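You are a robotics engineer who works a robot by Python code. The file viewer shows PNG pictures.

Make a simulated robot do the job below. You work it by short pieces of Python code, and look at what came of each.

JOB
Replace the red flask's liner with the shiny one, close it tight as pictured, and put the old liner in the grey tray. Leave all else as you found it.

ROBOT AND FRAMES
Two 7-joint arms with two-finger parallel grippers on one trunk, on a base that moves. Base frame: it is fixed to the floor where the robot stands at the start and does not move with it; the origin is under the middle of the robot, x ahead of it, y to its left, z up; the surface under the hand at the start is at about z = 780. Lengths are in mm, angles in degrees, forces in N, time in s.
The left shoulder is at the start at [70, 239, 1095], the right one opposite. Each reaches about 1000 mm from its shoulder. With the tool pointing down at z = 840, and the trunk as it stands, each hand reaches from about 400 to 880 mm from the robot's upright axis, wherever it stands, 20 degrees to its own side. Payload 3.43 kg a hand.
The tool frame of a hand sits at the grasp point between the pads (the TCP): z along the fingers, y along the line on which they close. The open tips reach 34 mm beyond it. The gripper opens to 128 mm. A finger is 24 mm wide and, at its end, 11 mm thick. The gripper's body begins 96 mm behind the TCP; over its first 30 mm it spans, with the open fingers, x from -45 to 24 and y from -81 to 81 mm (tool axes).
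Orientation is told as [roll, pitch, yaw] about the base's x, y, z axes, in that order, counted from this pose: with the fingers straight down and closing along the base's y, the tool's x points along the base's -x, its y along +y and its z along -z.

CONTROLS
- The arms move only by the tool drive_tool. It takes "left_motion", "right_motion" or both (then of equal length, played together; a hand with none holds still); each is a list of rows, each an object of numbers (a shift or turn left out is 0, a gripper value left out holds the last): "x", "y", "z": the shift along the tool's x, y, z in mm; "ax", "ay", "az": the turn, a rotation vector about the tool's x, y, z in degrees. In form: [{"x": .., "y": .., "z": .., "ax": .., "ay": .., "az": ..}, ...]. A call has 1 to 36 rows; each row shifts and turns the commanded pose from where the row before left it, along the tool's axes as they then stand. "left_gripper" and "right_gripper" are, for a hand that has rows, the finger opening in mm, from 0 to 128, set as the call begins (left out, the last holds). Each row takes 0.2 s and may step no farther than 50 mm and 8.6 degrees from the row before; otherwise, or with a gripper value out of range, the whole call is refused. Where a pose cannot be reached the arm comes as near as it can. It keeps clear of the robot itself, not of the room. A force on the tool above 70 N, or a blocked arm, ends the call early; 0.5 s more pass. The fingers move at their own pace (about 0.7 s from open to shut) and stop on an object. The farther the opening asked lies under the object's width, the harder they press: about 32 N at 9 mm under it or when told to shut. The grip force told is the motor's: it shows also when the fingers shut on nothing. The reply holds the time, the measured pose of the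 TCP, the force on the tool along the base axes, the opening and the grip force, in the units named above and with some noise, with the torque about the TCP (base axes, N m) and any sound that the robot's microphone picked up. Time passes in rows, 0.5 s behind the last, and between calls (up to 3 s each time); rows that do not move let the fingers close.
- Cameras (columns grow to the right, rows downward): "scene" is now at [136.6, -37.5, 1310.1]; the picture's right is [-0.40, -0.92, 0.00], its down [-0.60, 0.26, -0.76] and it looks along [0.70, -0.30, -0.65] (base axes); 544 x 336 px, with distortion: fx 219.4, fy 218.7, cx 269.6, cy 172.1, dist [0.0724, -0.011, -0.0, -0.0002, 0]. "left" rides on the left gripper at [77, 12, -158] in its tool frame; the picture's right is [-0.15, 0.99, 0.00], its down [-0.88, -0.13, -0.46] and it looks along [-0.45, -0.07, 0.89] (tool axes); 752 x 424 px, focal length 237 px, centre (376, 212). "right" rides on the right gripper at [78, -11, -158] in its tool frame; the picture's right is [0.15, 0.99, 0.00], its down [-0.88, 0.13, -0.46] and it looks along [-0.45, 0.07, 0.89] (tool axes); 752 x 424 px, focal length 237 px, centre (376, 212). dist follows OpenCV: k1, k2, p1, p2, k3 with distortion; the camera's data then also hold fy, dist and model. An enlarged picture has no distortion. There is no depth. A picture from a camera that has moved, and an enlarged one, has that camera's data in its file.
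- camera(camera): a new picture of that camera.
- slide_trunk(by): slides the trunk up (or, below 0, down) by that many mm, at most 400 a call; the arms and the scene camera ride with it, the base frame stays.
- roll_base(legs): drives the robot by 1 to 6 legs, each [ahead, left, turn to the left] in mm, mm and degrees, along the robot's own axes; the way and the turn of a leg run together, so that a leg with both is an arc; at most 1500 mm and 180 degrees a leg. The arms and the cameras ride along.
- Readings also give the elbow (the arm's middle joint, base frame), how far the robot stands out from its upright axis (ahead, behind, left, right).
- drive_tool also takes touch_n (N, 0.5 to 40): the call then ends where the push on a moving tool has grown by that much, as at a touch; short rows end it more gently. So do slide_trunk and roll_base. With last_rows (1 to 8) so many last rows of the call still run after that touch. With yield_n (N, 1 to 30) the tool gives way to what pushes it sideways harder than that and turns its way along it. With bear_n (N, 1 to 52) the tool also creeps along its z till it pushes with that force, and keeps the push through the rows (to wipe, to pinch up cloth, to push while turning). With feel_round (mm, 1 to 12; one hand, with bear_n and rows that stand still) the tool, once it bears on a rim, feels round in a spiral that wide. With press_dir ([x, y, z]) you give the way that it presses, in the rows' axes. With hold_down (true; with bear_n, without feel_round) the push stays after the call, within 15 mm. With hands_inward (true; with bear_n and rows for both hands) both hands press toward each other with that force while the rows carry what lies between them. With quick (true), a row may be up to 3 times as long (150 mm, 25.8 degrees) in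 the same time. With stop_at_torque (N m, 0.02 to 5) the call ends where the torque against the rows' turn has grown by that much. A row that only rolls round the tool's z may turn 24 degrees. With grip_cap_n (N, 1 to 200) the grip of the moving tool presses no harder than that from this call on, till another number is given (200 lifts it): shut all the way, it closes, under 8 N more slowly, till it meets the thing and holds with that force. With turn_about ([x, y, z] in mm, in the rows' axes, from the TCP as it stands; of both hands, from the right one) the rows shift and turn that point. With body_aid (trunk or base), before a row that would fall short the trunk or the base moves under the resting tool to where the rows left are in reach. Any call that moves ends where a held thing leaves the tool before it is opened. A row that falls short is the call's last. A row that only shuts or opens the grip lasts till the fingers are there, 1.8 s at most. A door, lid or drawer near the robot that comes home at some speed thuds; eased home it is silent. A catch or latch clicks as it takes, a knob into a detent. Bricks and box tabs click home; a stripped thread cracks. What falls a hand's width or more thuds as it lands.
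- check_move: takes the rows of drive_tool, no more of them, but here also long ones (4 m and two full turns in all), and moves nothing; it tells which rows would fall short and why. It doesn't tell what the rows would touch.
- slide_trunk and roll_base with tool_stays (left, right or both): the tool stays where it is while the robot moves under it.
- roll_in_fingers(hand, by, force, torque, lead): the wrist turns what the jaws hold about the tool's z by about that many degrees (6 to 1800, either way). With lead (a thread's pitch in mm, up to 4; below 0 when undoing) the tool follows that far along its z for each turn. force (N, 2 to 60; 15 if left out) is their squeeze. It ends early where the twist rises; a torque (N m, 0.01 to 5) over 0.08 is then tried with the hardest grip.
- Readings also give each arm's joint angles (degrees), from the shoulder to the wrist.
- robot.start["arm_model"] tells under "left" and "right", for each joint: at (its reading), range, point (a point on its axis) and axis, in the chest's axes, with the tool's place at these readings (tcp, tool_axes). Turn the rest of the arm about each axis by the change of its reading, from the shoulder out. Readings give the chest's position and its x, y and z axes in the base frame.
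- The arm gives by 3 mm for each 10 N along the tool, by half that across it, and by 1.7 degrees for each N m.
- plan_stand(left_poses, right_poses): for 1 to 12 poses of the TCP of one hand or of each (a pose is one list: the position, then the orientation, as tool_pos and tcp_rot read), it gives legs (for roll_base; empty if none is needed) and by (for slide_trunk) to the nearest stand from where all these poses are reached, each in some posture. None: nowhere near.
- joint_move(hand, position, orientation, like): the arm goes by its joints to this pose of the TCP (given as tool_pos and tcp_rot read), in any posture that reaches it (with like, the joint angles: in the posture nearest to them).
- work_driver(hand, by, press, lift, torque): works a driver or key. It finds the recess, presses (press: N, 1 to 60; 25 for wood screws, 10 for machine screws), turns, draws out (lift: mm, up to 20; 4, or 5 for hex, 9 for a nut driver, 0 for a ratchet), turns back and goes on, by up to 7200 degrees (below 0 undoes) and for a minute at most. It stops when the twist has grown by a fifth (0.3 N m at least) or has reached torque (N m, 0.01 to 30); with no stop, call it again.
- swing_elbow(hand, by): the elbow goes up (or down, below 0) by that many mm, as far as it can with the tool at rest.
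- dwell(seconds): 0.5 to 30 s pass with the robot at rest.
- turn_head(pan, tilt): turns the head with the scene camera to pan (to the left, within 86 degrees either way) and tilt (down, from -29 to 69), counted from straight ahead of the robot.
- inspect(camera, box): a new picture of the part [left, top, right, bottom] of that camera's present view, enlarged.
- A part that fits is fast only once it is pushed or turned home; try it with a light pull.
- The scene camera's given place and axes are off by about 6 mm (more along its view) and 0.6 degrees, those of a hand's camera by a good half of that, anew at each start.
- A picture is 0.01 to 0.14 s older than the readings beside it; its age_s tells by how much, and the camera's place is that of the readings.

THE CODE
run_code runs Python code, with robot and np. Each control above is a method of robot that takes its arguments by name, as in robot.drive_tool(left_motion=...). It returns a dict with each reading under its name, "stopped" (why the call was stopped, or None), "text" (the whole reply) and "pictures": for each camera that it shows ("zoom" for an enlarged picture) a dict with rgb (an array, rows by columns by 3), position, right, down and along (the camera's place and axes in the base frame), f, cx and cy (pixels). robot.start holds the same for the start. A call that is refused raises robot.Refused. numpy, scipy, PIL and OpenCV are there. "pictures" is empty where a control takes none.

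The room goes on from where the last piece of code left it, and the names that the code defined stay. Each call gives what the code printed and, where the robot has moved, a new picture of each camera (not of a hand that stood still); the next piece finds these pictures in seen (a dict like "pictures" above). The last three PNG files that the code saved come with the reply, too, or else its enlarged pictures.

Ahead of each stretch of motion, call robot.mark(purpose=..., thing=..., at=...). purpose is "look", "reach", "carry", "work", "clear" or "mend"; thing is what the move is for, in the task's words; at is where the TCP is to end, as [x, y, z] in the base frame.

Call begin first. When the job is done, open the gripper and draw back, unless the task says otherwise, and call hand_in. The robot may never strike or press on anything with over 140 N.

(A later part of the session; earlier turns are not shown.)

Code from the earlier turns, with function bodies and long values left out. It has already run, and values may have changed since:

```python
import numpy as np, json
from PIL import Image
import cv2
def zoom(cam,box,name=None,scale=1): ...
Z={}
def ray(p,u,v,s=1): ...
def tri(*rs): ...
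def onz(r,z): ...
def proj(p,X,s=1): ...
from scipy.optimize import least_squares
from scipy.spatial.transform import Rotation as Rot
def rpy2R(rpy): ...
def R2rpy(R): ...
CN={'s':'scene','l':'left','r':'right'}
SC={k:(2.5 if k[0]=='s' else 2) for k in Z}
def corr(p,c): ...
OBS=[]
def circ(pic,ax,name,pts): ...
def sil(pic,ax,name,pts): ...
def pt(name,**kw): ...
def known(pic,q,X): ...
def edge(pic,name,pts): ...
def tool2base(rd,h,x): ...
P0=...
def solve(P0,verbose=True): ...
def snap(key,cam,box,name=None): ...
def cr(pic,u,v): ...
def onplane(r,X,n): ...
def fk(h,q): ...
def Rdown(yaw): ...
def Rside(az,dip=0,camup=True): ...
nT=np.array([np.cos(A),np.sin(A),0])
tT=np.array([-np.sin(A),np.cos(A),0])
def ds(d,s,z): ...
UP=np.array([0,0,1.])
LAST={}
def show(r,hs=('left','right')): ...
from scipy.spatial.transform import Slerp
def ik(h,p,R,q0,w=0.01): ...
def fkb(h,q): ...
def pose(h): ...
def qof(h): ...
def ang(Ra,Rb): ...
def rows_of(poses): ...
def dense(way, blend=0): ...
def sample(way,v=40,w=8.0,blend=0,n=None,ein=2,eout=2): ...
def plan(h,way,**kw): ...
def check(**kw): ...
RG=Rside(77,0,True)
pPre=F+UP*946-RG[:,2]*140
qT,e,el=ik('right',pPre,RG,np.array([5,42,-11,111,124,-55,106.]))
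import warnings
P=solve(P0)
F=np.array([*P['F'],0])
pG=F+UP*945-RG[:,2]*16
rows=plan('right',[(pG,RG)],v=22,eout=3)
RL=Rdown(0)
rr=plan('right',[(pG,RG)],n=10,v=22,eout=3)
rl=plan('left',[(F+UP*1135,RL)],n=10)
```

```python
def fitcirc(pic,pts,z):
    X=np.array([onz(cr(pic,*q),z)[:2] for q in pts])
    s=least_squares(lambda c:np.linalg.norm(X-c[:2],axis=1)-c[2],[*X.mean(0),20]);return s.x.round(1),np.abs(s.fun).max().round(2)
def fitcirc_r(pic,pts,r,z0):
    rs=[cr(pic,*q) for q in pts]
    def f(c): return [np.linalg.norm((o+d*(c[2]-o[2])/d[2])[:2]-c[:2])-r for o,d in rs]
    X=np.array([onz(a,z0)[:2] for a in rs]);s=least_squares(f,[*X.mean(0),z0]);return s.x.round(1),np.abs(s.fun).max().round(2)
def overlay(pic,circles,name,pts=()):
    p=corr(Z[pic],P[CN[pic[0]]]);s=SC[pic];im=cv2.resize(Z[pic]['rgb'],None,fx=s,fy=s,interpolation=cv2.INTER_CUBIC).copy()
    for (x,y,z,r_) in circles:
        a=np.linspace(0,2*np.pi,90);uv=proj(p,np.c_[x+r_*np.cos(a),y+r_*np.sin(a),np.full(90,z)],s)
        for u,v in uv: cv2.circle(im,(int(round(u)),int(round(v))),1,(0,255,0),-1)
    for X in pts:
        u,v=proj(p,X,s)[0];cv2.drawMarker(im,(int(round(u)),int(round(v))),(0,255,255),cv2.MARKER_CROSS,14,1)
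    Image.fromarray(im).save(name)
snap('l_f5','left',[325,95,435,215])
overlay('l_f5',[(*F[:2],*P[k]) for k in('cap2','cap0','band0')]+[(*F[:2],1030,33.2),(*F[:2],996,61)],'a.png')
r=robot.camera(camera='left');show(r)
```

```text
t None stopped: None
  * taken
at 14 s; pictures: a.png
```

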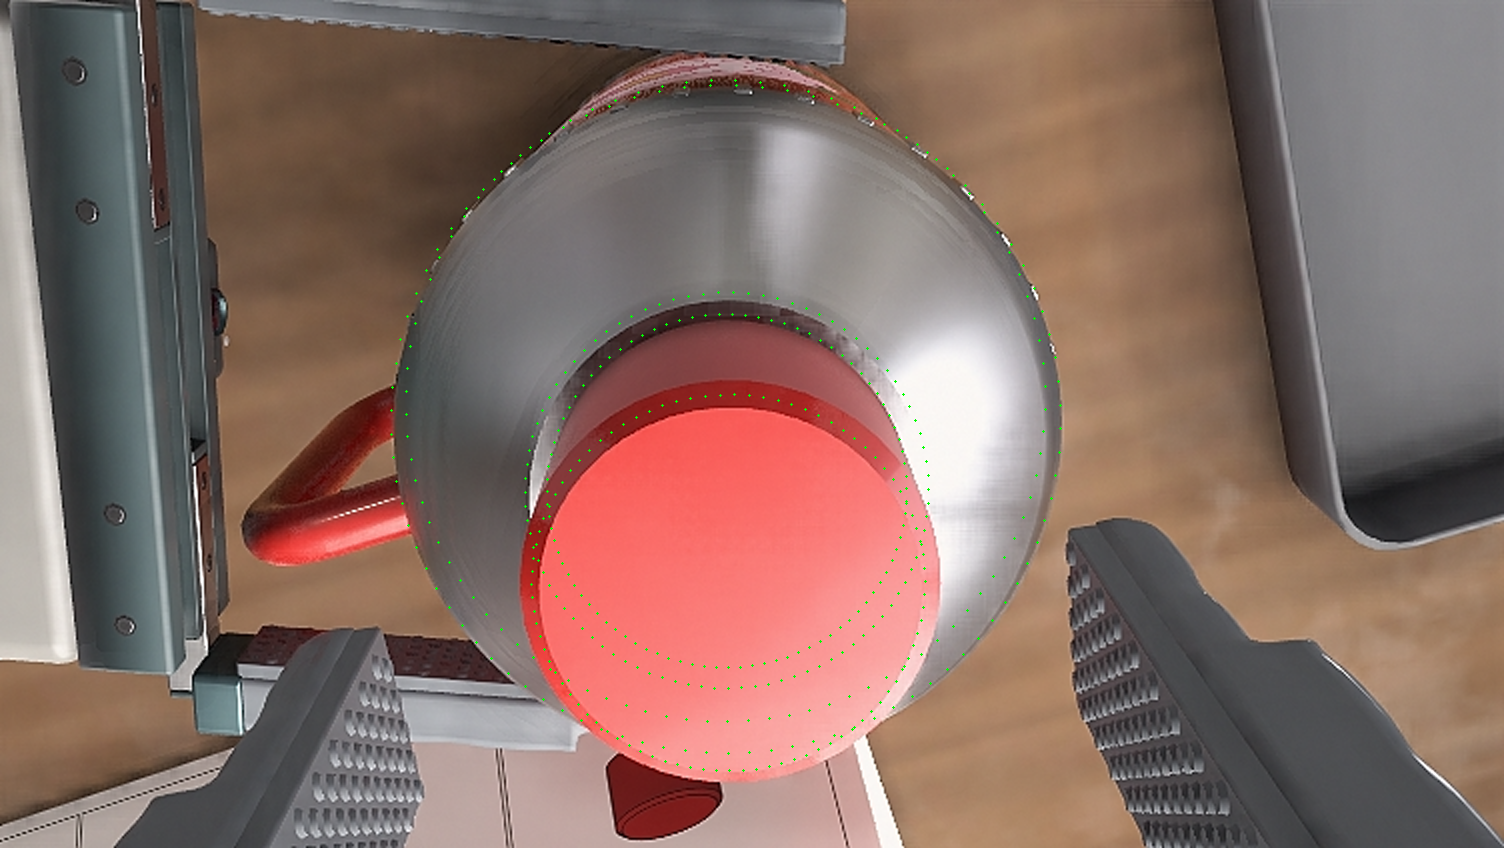

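```python
circ('l_f5','F','cap2',[(538,590),(730,407),(923,590),(600,456),(860,455),(730,770)])
circ('l_f5','F','cap0',[(730,320),(640,346),(820,344)])
P0.update(P);P=solve(P0,False);print(P['F'],P['N'],P['cap2'],P['left'].round(2))
F=np.array([547.6,-216.0,0])
def still(n): return [dict(x=0.0) for _ in range(n)]
rl=plan('left',[(F+UP*1070,RL)],v=25,n=5)
robot.mark(purpose='reach',thing='red cap',at=(F+UP*1070).round(1).tolist())
r=show(robot.drive_tool(left_motion=rl,right_motion=still(5),right_gripper=100))
r=show(robot.drive_tool(left_motion=still(1),left_gripper=40))
```

```text
[ 546.90540055 -215.85594757] [707.44624102 212.39078868] [1075.85182995   27.19771401] [-2.92  4.03 -4.64  0.13  0.27  0.13]
t 15.1 stopped: None
  left [547.0, -214.6, 1069.8] [-0.1, -0.1, -0.1] F [-0.2, 0.0, -0.7] T [0.02, -0.04, 0.04] w 83.7 g 0.1 q [101.3, 9.1, -89.7, 99.4, -79.0, 90.0, -89.6]
  right [544.3, -232.4, 946.7] [-162.2, 89.5, 95.0] F [-0.5, 0.0, 1.7] T [-0.22, 0.5, -0.06] w 119.6 g 32.3 q [25.6, 48.2, -47.5, 112.7, 137.1, -29.5, 94.4]
  * left joints allow a turn about the tool's z of [80.0, -300.0]
  * right joints allow a turn about the tool's z of [100.0, -290.0]
t 15.9 stopped: None
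  left [547.0, -214.7, 1069.7] [-0.1, -0.1, -0.1] F [-0.5, -1.4, 0.0] T [-0.02, 0.01, 0.04] w 58.8 g 31.7 q [101.2, 9.1, -89.7, 99.3, -79.0, 90.1, -89.6]
  right [544.3, -232.2, 946.6] [-164.2, 89.4, 93.0] F [0.3, 0.6, 0.5] T [-0.14, 0.49, -0.19] w 119.6 g 32.7 q [25.6, 48.1, -47.4, 112.6, 137.2, -29.6, 94.2]
  * left_mean force [-0.19, -0.22, -0.29]
  * right_mean force [0.41, 0.0, 1.56]
  * left joints allow a turn about the tool's z of [80.0, -300.0]
at 16 s; pictures: scene, right, left
```

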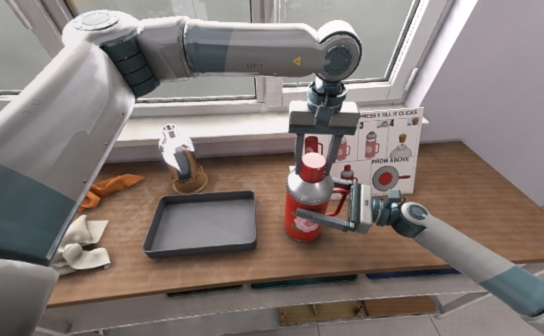

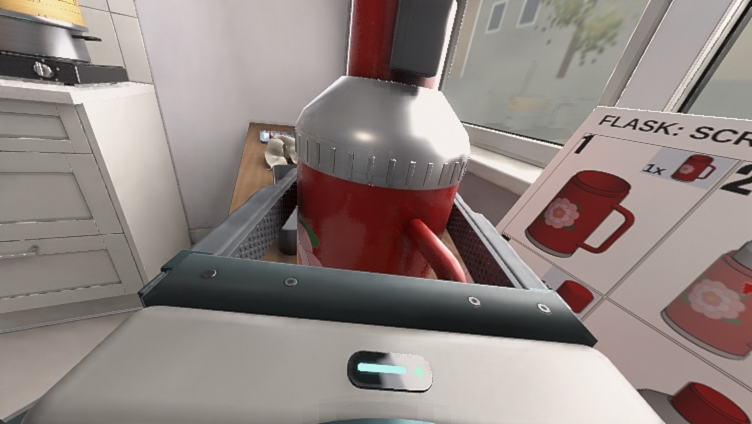

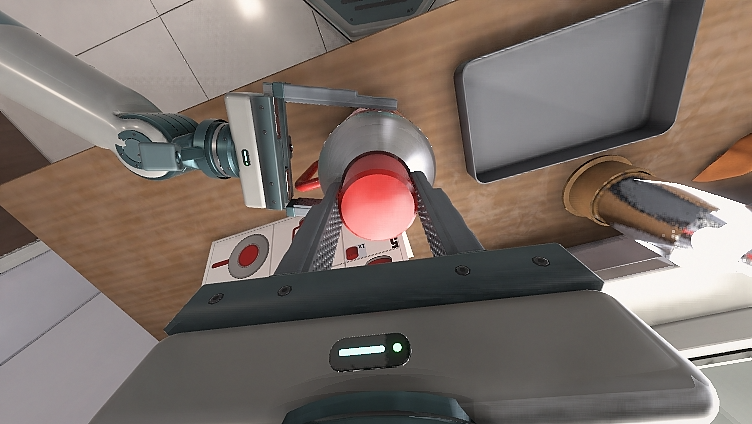

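```python
capGrip=pose('left')
robot.mark(purpose='work',thing='red cap',at=(capGrip[0]+UP*22).round(1).tolist())
r=show(robot.drive_tool(left_motion=[dict(z=-a) for a in (2,3,3,4,5,5)]))
print(r['text'][-300:])
r=robot.camera(camera='right');Image.fromarray(r['pictures']['right']['rgb']).save('a.png')
```

```text
t 17.6 stopped: None
  left [547.9, -215.2, 1092.3] [-0.1, -0.1, -0.1] F [-0.4, -0.5, -1.1] T [0.0, 0.0, 0.01] w 58.8 g 32.3 q [102.8, 9.0, -88.4, 98.4, -77.2, 91.5, -90.1]
  right [544.4, -232.2, 946.6] [-166.2, 89.5, 90.9] F [-0.2, -0.1, 1.6] T [-0.13, 0.44, -0.03] w 119.6 g 32.0 q [25.5, 48.1, -47.4, 112.6, 137.2, -29.6, 94.2]
  * left joints allow a turn about the tool's z of [80.0, -310.0]
  * heard pop
, -310.0]
trunk travel left (down, up): [-695.0, 245.0]
robot x, y, heading: [18.5, -149.1, 0.2]
stands out: [599.0, 299.0, 329.0, 630.0]
chest position: [27.0, -152.4, 1216.7]
chest axes: [[1.0, -0.0022, -0.0038], [0.0022, 1.0, 0.0013], [0.0038, -0.0013, 1.0]]
head pan, tilt: [5.0, 45.1]
heard: pop
at 18 s; pictures: scene, left, a.png
```

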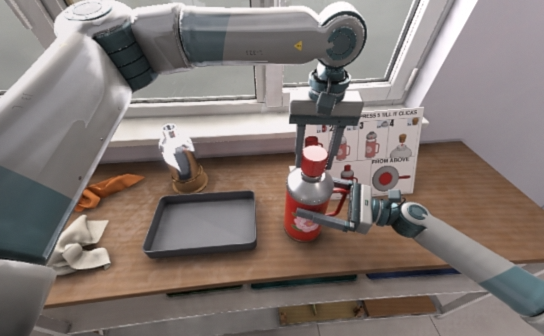

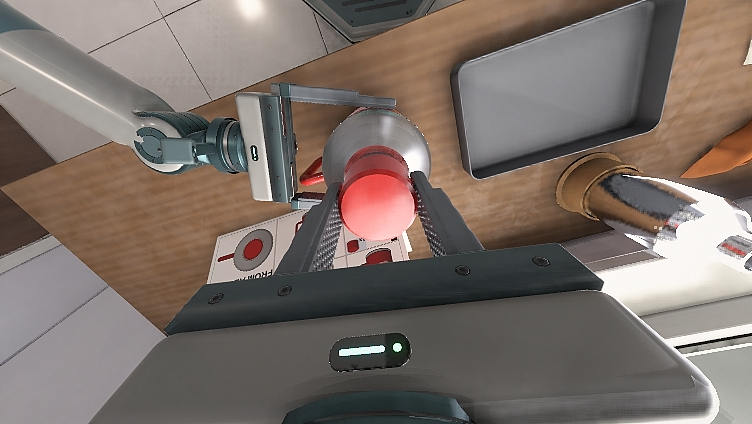

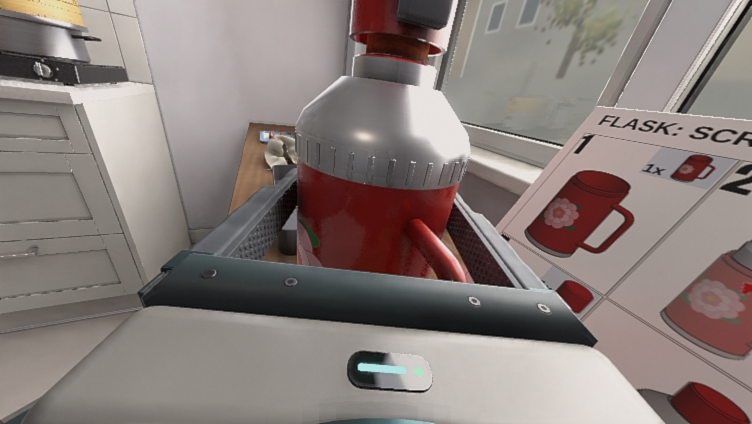

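```python
capSpot=ds(690,-55,0);RT=Rdown(9)
p,R=pose('left')
rows=plan('left',[(np.r_[p[:2],1135],R),(F*0.55+capSpot*0.45+UP*1120,Rdown(5)),(capSpot+UP*930,RT),(capSpot+UP*832,RT)],v=42,blend=35,eout=3)
print(len(rows));check(left_motion=rows)
robot.mark(purpose='carry',thing='red cap',at=(capSpot+UP*822).round(1).tolist())
r=show(robot.drive_tool(left_motion=rows),['left'])
r=show(robot.drive_tool(left_motion=[dict(z=2.5)]*7,touch_n=3),['left'])
snap('r_c1','right',[310,0,490,100],'a.png')
snap('s_c1','scene',[280,140,345,215],'b.png')
```

```text
15
every row is in reach
t 21.7 stopped: None
  left [688.3, 57.6, 830.4] [0.1, -0.1, 9.1] F [0.5, 0.2, 0.3] T [-0.02, 0.01, 0.01] w 58.8 g 31.7 q [80.9, 33.6, -98.3, 85.3, -96.9, 76.0, -117.6]
  * left joints allow a turn about the tool's z of [50.0, -290.0]
t 23.6 stopped: stopped in row 7 (left hand): the force on the tool changed by as much as was asked; the commanded pose now lies on the row's line, as far along as the tool got
  left [688.3, 56.9, 819.3] [0.0, -0.2, 9.1] F [-0.2, -0.4, 0.8] T [-0.01, -0.01, 0.03] w 58.8 g 32.1 q [79.9, 33.3, -98.5, 84.4, -97.5, 75.2, -118.0]
  * left joints allow a turn about the tool's z of [50.0, -290.0]
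  * stopped in row 7 (left hand) the force on the tool changed by as much as was asked; the commanded pose now lies on the row's line, as far along as the tool got
at 24 s; pictures: scene, left, a.png, b.png
```

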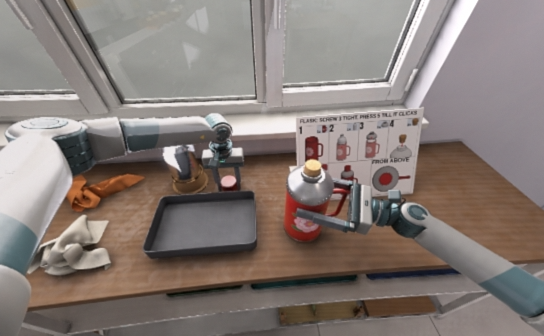

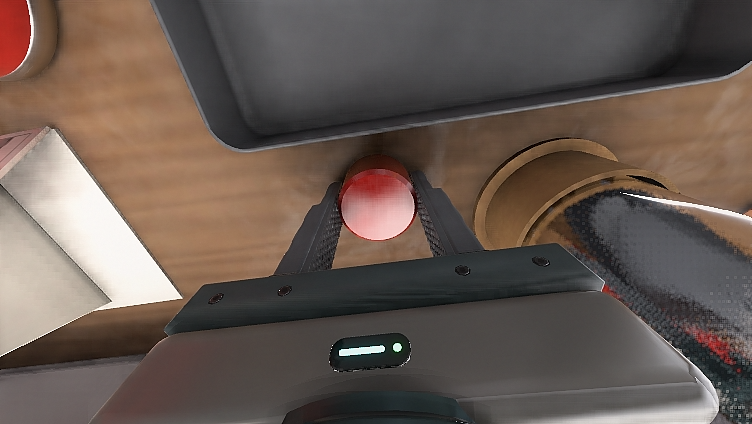

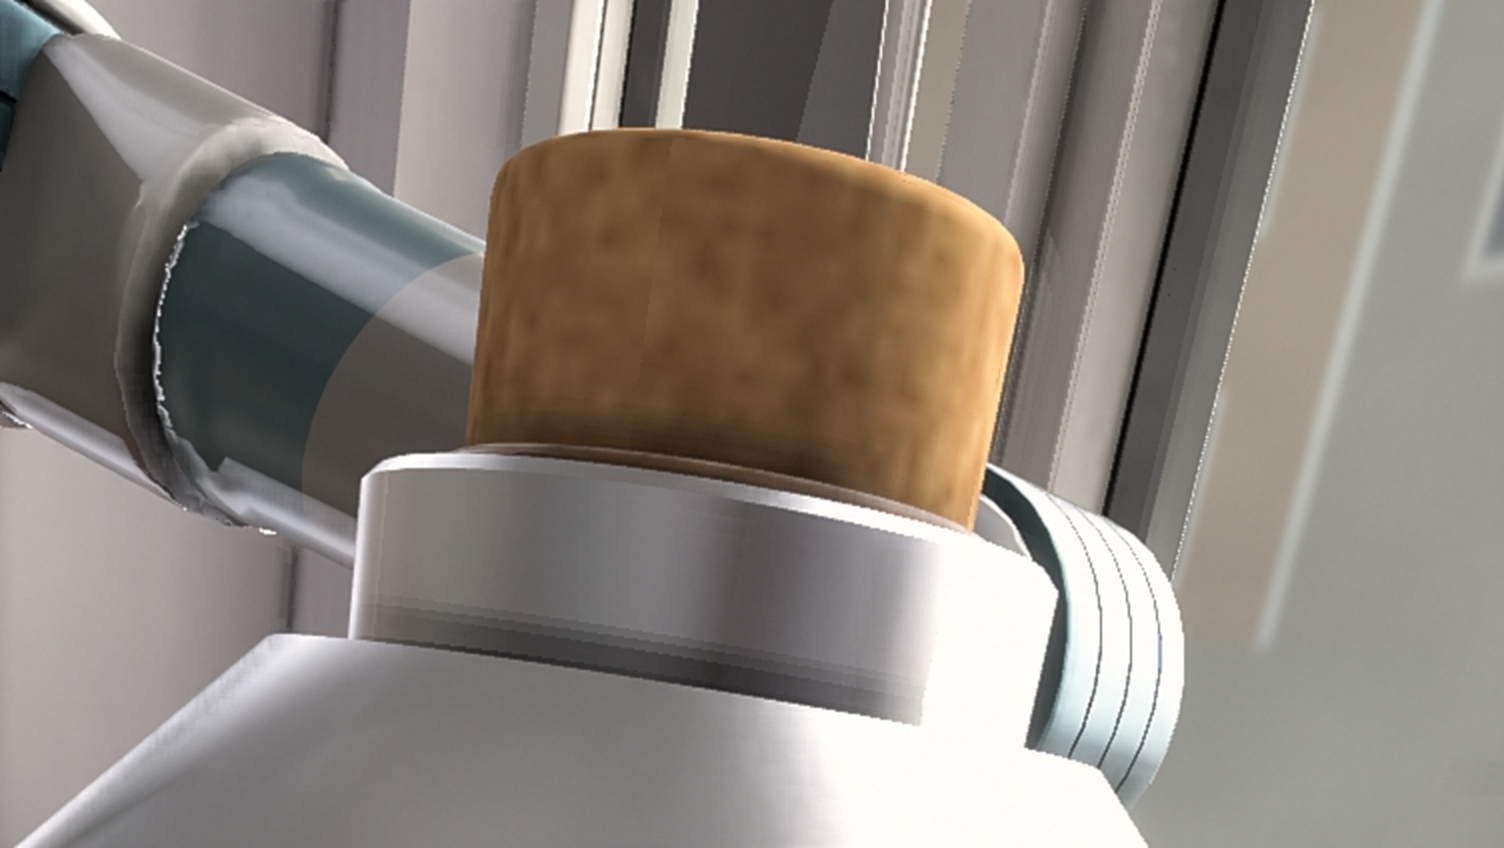

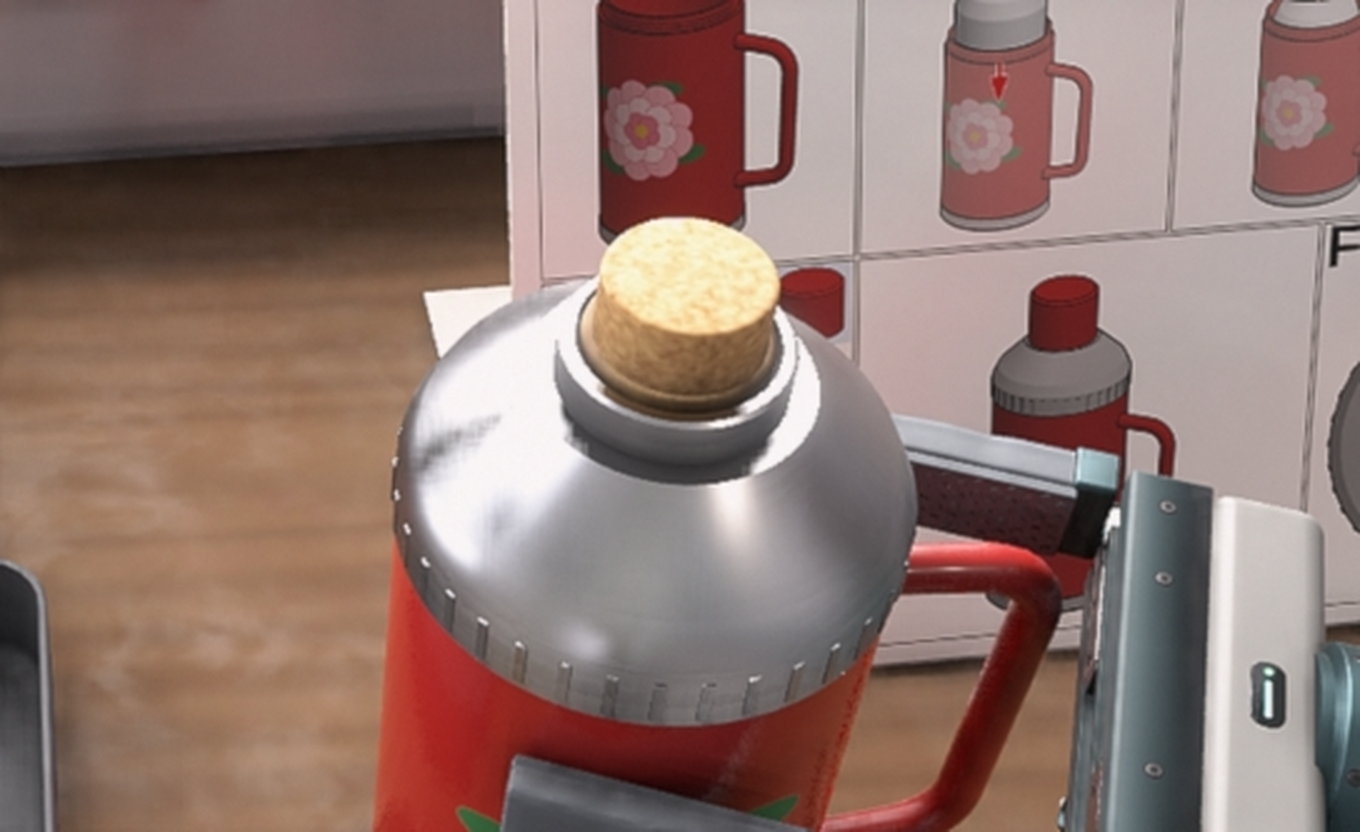

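```python
capSet=pose('left')
F=np.array([547.3,-215.3,0])
def onrad(pic,u,v,r_,C=None,far=False):
    C=F if C is None else C
    o,d=cr(pic,u,v);e=o[:2]-C[:2];a=d[:2]@d[:2];b=2*e@d[:2];c=e@e-r_*r_
    t=(-b+(1 if far else -1)*np.sqrt(b*b-4*a*c))/(2*a);return (o+d*t).round(1)
def latoff(pic,u,v,C=None):
    C=F if C is None else C
    o,d=cr(pic,u,v);m=np.array([d[1],-d[0]]);m/=np.linalg.norm(m);return round(float((o[:2]-C[:2])@m),1)
for nm,a,b in [('cork top',(490,220),(1020,290)),('cork low',(468,430),(978,510)),('collar',(353,600),(1033,710))]:
    print(nm,latoff('r_c1',*a),latoff('r_c1',*b))
print('cork top',onrad('r_c1',770,140,20),'cork bottom',onrad('r_c1',730,468,21),'collar top',onrad('r_c1',720,485,26),'ledge',onrad('r_c1',690,688,33))
print(fitcirc_r('s_c1',[(600,270),(690,218),(780,285),(690,332),(630,314),(750,319)],19.5,1065))
```

```text
cork top -19.4 18.8
cork low -19.4 19.0
collar -26.7 26.1
cork top [ 541.1 -234.3 1059.6] cork bottom [ 541.5 -235.5 1042.2] collar top [ 539.6 -240.1 1040.6] ledge [ 537.7 -246.9 1028.8]
(array([ 564.6, -218.5, 1045.3]), np.float64(1.01))
at 24 s; pictures: none, as the robot has not moved
```

```python
def travel_to_flask(ztop,zend,Rend,Fp=None):
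    p,R=pose('left');Fp=F if Fp is None else Fp;p0=np.r_[p[:2],0]
    Rm=Slerp([0,1],Rot.from_matrix([R,Rend]))([0.55])[0].as_matrix()
    return [(p0+UP*930,R),(Fp*0.55+p0*0.45+UP*(ztop-12),Rm),(Fp+UP*ztop,Rend),(Fp+UP*zend,Rend)]
robot.mark(purpose='clear',thing='red cap',at=(capSet[0]+UP*60).round(1).tolist())
r=show(robot.drive_tool(left_motion=still(1),left_gripper=72),['left'])
rows=plan('left',travel_to_flask(1140,1078,RL),v=42,blend=30,eout=3)
print(len(rows));check(left_motion=rows)
robot.mark(purpose='reach',thing='cork',at=(F+UP*1078).round(1).tolist())
r=show(robot.drive_tool(left_motion=rows),['left'])
snap('l_c2','left',[310,120,450,250],'a.png')
snap('r_c2','right',[310,0,490,100],'b.png')
```

```text
t 24.2 stopped: None
  left [688.3, 56.7, 819.3] [0.1, -0.1, 9.1] F [0.1, -0.5, -0.1] T [0.0, -0.01, 0.04] w 72.1 g 0.0 q [79.9, 33.2, -98.5, 84.4, -97.4, 75.2, -118.0]
  * left_mean force [0.29, 0.47, 0.02]
  * right_mean force [0.56, -1.17, 0.02]
  * left joints allow a turn about the tool's z of [50.0, -290.0]
16
every row is in reach
t 28.7 stopped: None
  left [550.3, -215.3, 1078.5] [-0.1, -0.1, 0.1] F [-0.1, 0.2, 0.3] T [0.01, -0.04, 0.02] w 72.1 g 0.1 q [101.5, 9.0, -88.6, 98.5, -78.5, 91.2, -90.0]
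  * left joints allow a turn about the tool's z of [80.0, -300.0]
at 29 s; pictures: scene, left, a.png, b.png
```

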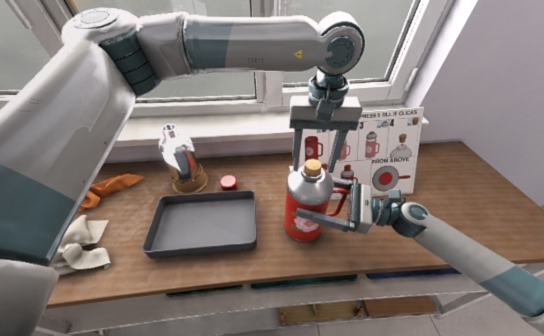

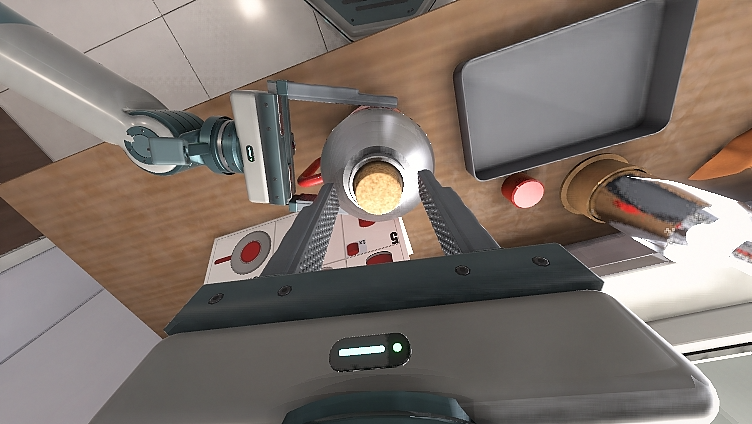

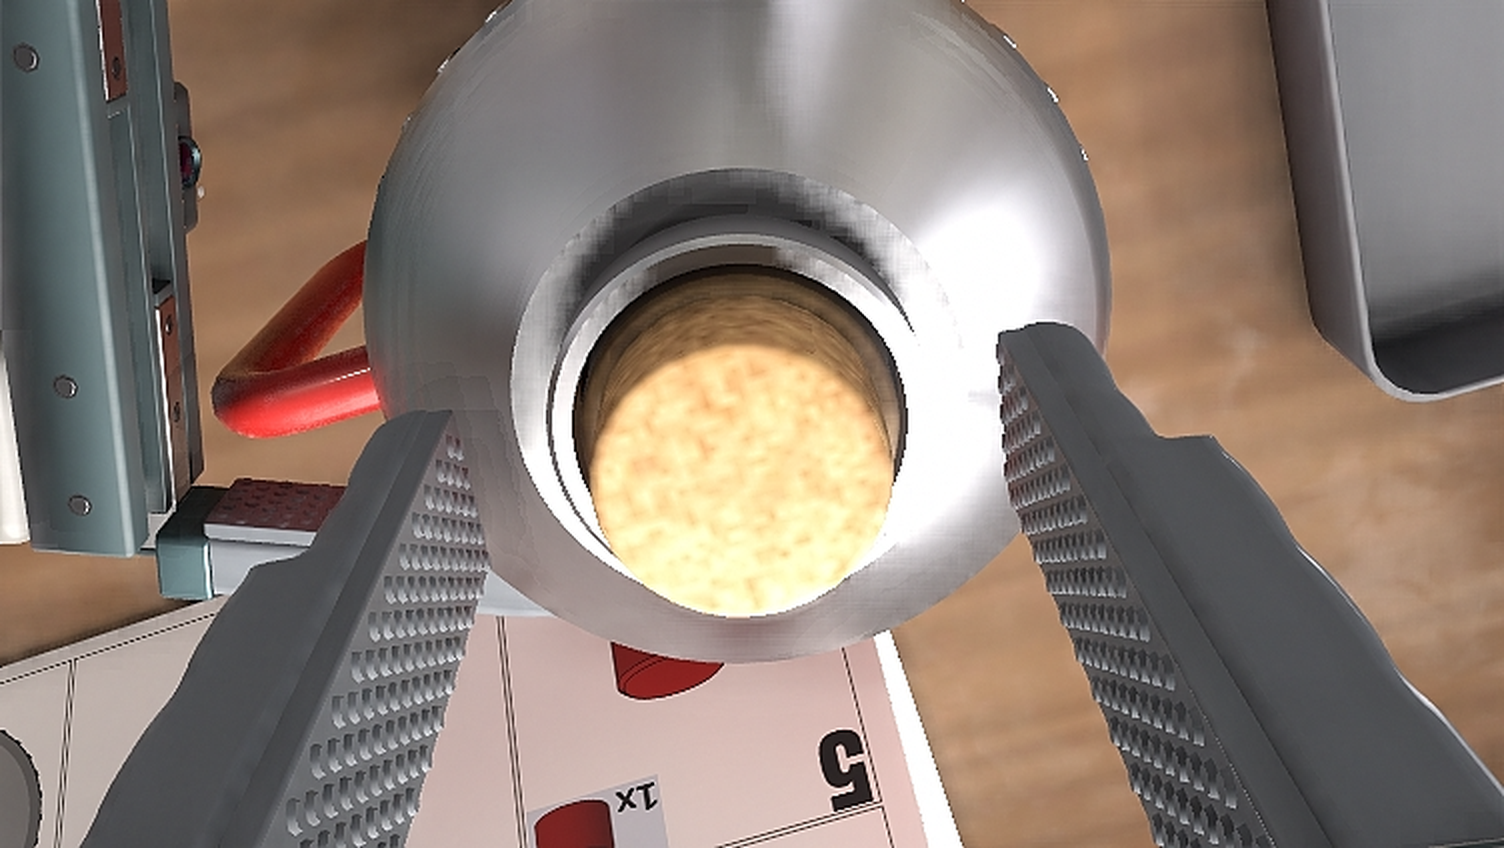

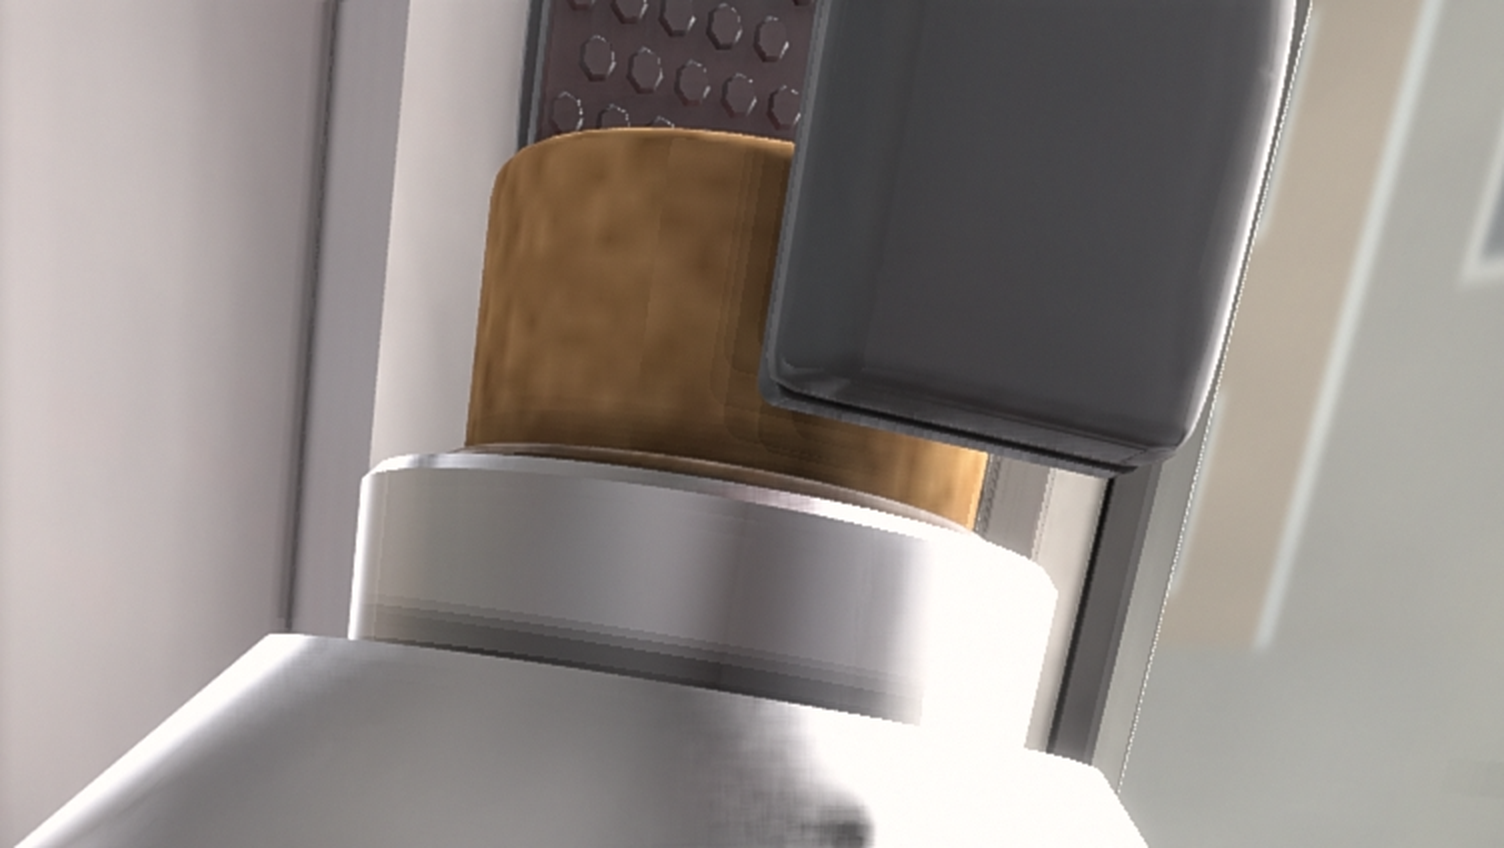

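```python
print('collar inner',fitcirc('l_c2',[(573,415),(740,264),(908,415),(622,307),(858,307)],1040.5))
print('ledge',fitcirc('l_c2',[(512,390),(740,168),(740,662),(580,230),(900,232),(580,580)],1029))
print('cork',fitcirc('l_c2',[(590,480),(740,343),(894,480),(740,618),(636,580),(850,575)],1060))
rows=plan('left',[(F+UP*1078,RL)],n=2)+still(2)
r=show(robot.drive_tool(left_motion=rows,left_gripper=20),['left'])
corkGrip=pose('left');print(r['left_gripper_width'])
```

```text
collar inner (array([ 549.3, -217.1,   23.3]), np.float64(0.17))
ledge (array([ 554.6, -215.4,   37.2]), np.float64(1.67))
cork (array([ 549.8, -217.2,   19.2]), np.float64(0.27))
t 29.5 stopped: None
  left [547.4, -215.0, 1078.2] [-0.1, -0.2, 0.1] F [0.3, -0.7, 2.7] T [-0.02, -0.05, 0.05] w 37.5 g 32.3 q [101.5, 9.1, -88.6, 99.1, -78.6, 91.1, -89.5]
  * left_mean force [0.62, -0.17, 1.91]
  * right_mean force [0.88, 0.74, 0.36]
  * left joints allow a turn about the tool's z of [80.0, -300.0]
37.5
at 30 s; pictures: scene, left
```

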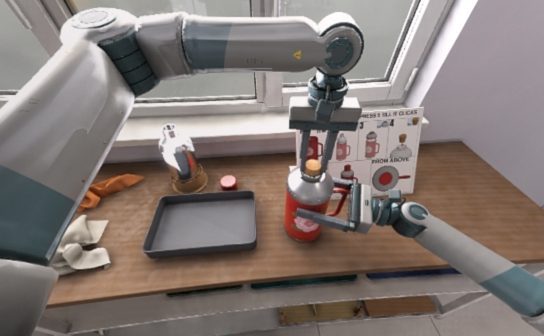

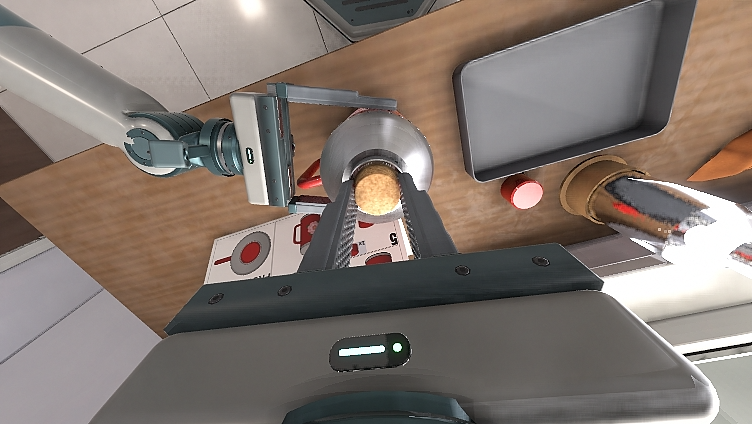

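```python
snap('l_c3','left',[310,120,450,250])
robot.mark(purpose='work',thing='cork',at=(corkGrip[0]+UP*32).round(1).tolist())
r=show(robot.drive_tool(left_motion=[dict(z=-a) for a in (2,3,4,6,8,9)]))
snap('r_c3','right',[310,0,490,100],'b.png')
snap('l_c4','left',[310,120,450,250],'a.png')
```

```text
t 31.2 stopped: None
  left [545.4, -215.8, 1111.2] [0.0, 0.0, 0.1] F [0.3, -0.1, 0.6] T [0.04, -0.01, -0.04] w 37.5 g 32.6 q [103.7, 8.9, -86.6, 97.7, -75.9, 93.3, -90.2]
  right [544.1, -232.7, 946.6] [-162.7, 89.4, 94.7] F [0.3, 0.2, 1.7] T [-0.02, -0.23, 0.12] w 119.6 g 32.0 q [25.5, 48.2, -47.3, 112.7, 137.2, -29.6, 94.3]
  * left joints allow a turn about the tool's z of [80.0, -310.0]
at 31 s; pictures: scene, left, b.png, a.png
```

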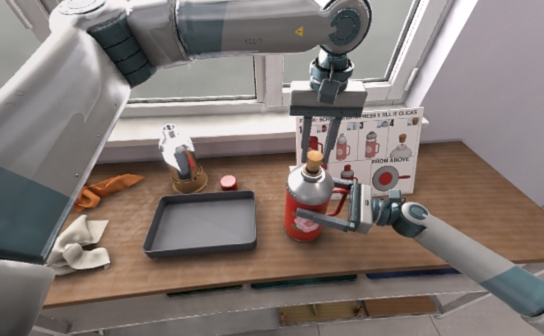

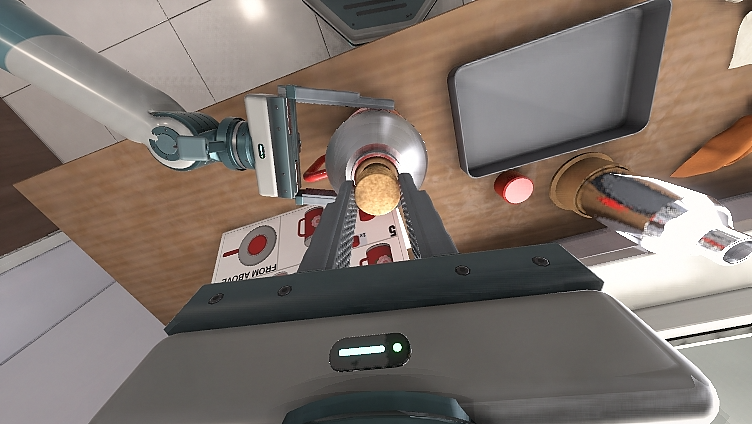

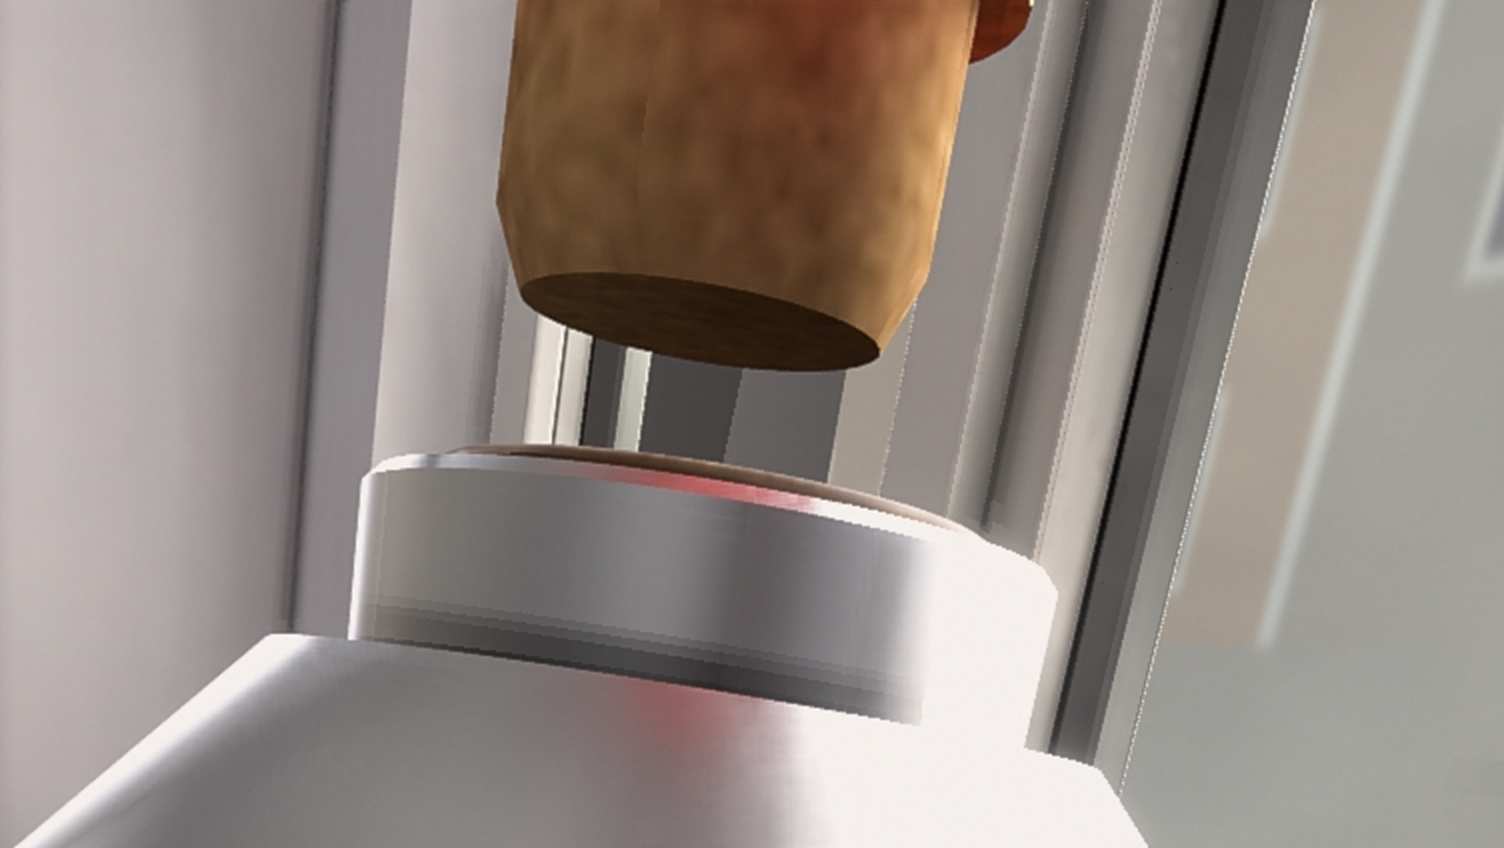

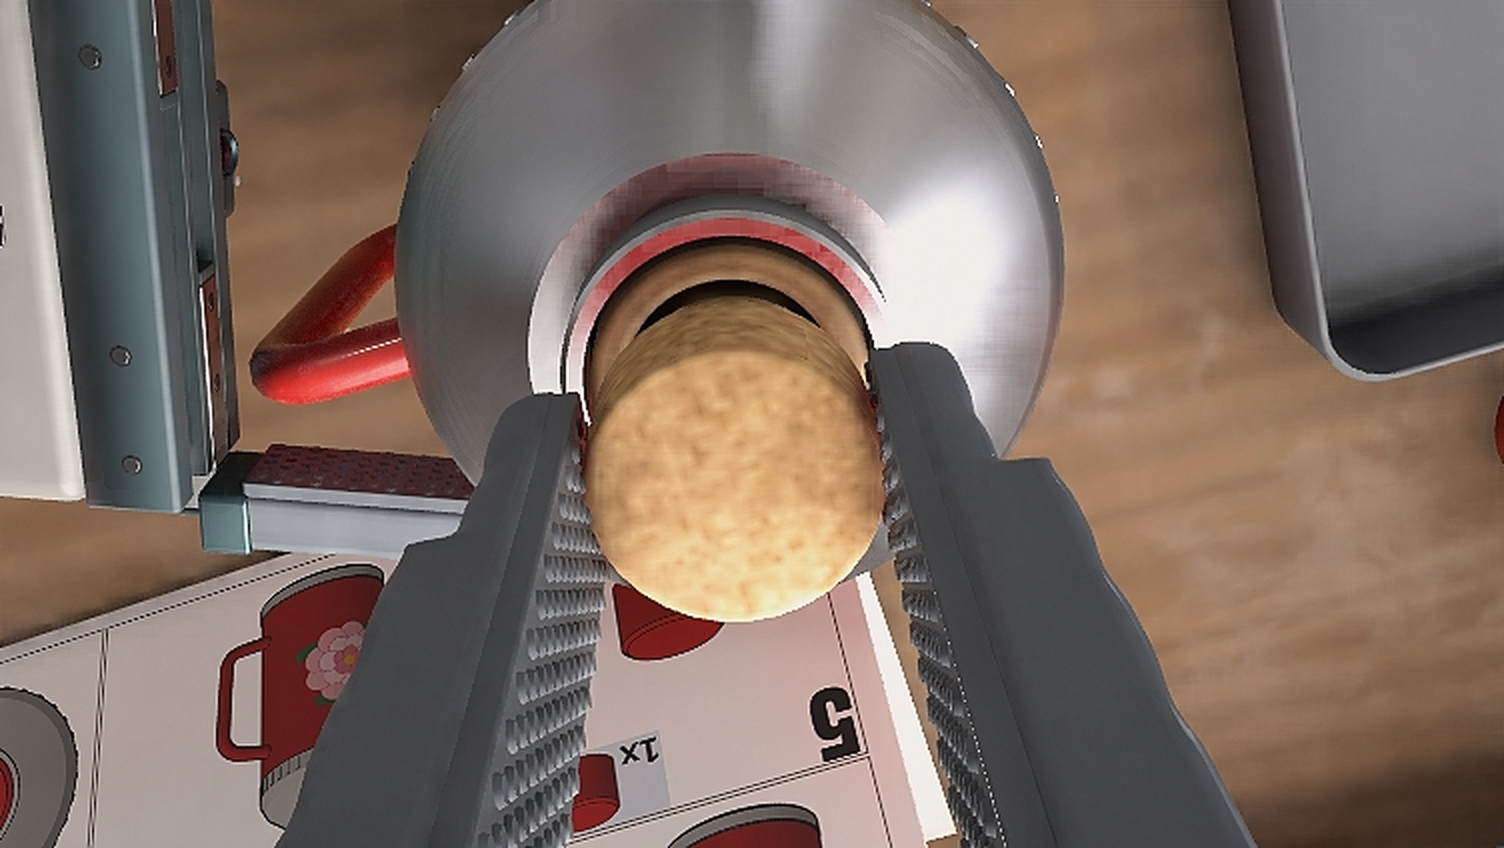

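```python
print('cork bottom',fitcirc_r('r_c3',[(520,290),(620,273),(760,294),(880,350),(800,371),(640,347)],13.5,1052),latoff('r_c3',497,200),latoff('r_c3',930,275),onplane(cr('r_c3',700,321),F,RG[:,2]))
CMD={'left':(np.array([546.2,-215.4,1110.6]),Rdown(0.1))}
def apply_rows(pR,rows):
    p,R=pR;p=np.array(p,float)
    for w in rows:
        p=p+R@np.array([w.get(k,0) for k in 'xyz']);R=R@Rot.from_rotvec(np.radians([w.get(k,0) for k in('ax','ay','az')])).as_matrix()
    return p,R
def planc(way,h='left',**kw): return rows_of(sample([CMD[h]]+[(np.array(p,float),R) for p,R in way],**kw))
def goL(rows,grip=None,hs=('left',),**kw):
    if grip is not None: kw['left_gripper']=grip
    r=show(robot.drive_tool(left_motion=rows,**kw),hs)
    if r['stopped'] or any(k in kw for k in('bear_n','yield_n')):
        # find the place on the commanded line nearest to the measured pose
        ps=[CMD['left']]
        for w in rows:
            for _ in range(20): ps.append(apply_rows(ps[-1],[{k:v/20 for k,v in w.items()}]))
        pm,Rm=pose('left');i=int(np.argmin([np.linalg.norm(a-pm)+ang(b,Rm) for a,b in ps]));CMD['left']=ps[i]
    else: CMD['left']=apply_rows(CMD['left'],rows)
    print('  cmd',CMD['left'][0].round(1),R2rpy(CMD['left'][1]).round(1),'meas-cmd',(pose('left')[0]-CMD['left'][0]).round(1))
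    return r
corkSpot=ds(768,-80,0);p,R=CMD['left']
rows=planc([(np.r_[p[:2],1130],R),(F*0.55+corkSpot*0.45+UP*1130,Rdown(5)),(corkSpot+UP*960,RT),(corkSpot+UP*845,RT)],v=42,blend=30,eout=3)
print(len(rows));check(left_motion=rows)
for pp,RR in sample([CMD['left']]+[(np.r_[p[:2],1130],R),(F*0.55+corkSpot*0.45+UP*1130,Rdown(5)),(corkSpot+UP*960,RT),(corkSpot+UP*845,RT)],v=42,blend=30,eout=3): print(round(pp@nT),round(pp@tT),round(pp[2]),end=' | ')
```

```text
cork bottom (array([ 545.4, -209.6, 1054.4]), np.float64(0.42)) -19.1 12.4 [ 543.9 -214.5 1053.6]
16
every row is in reach
505 -300 1111 | 506 -299 1123 | 525 -283 1130 | 555 -258 1130 | 585 -233 1130 | 615 -208 1128 | 642 -186 1109 | 664 -167 1083 | 686 -149 1056 | 709 -130 1030 | 731 -111 1004 | 753 -92 977 | 767 -81 943 | 768 -80 904 | 768 -80 874 | 768 -80 855 | 768 -80 845 |
at 31 s; pictures: scene
```

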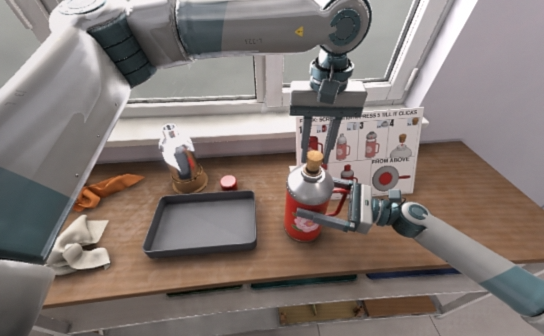

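```python
robot.mark(purpose='carry',thing='cork',at=(corkSpot+UP*836).round(1).tolist())
r=goL(rows)
r=goL([dict(z=2.0)]*8,touch_n=2.5)
snap('s_c4','scene',[190,140,270,205],'a.png')
```

```text
t 34.9 stopped: None
  left [769.3, 45.9, 843.7] [0.1, 0.2, 9.0] F [0.8, -0.5, 0.5] T [0.0, 0.01, -0.06] w 37.5 g 31.6 q [81.5, 23.9, -96.0, 62.8, -92.6, 78.0, -131.3]
  * left joints allow a turn about the tool's z of [40.0, -300.0]
  cmd [770.9  44.4 845. ] [0. 0. 9.] meas-cmd [-1.6  1.5 -1.3]
t 36.8 stopped: stopped in row 7 (left hand): the force on the tool changed by as much as was asked; the commanded pose now lies on the row's line, as far along as the tool got
  left [770.2, 46.2, 833.9] [0.0, 0.2, 9.0] F [0.6, 0.1, 1.1] T [-0.02, 0.0, -0.02] w 37.5 g 31.9 q [80.7, 23.6, -96.1, 62.1, -92.8, 77.4, -131.7]
  * left joints allow a turn about the tool's z of [40.0, -300.0]
  * stopped in row 7 (left hand) the force on the tool changed by as much as was asked; the commanded pose now lies on the row's line, as far along as the tool got
  cmd [770.9  44.4 833.9] [0. 0. 9.] meas-cmd [-0.7  1.8 -0. ]
at 37 s; pictures: scene, left, a.png
```

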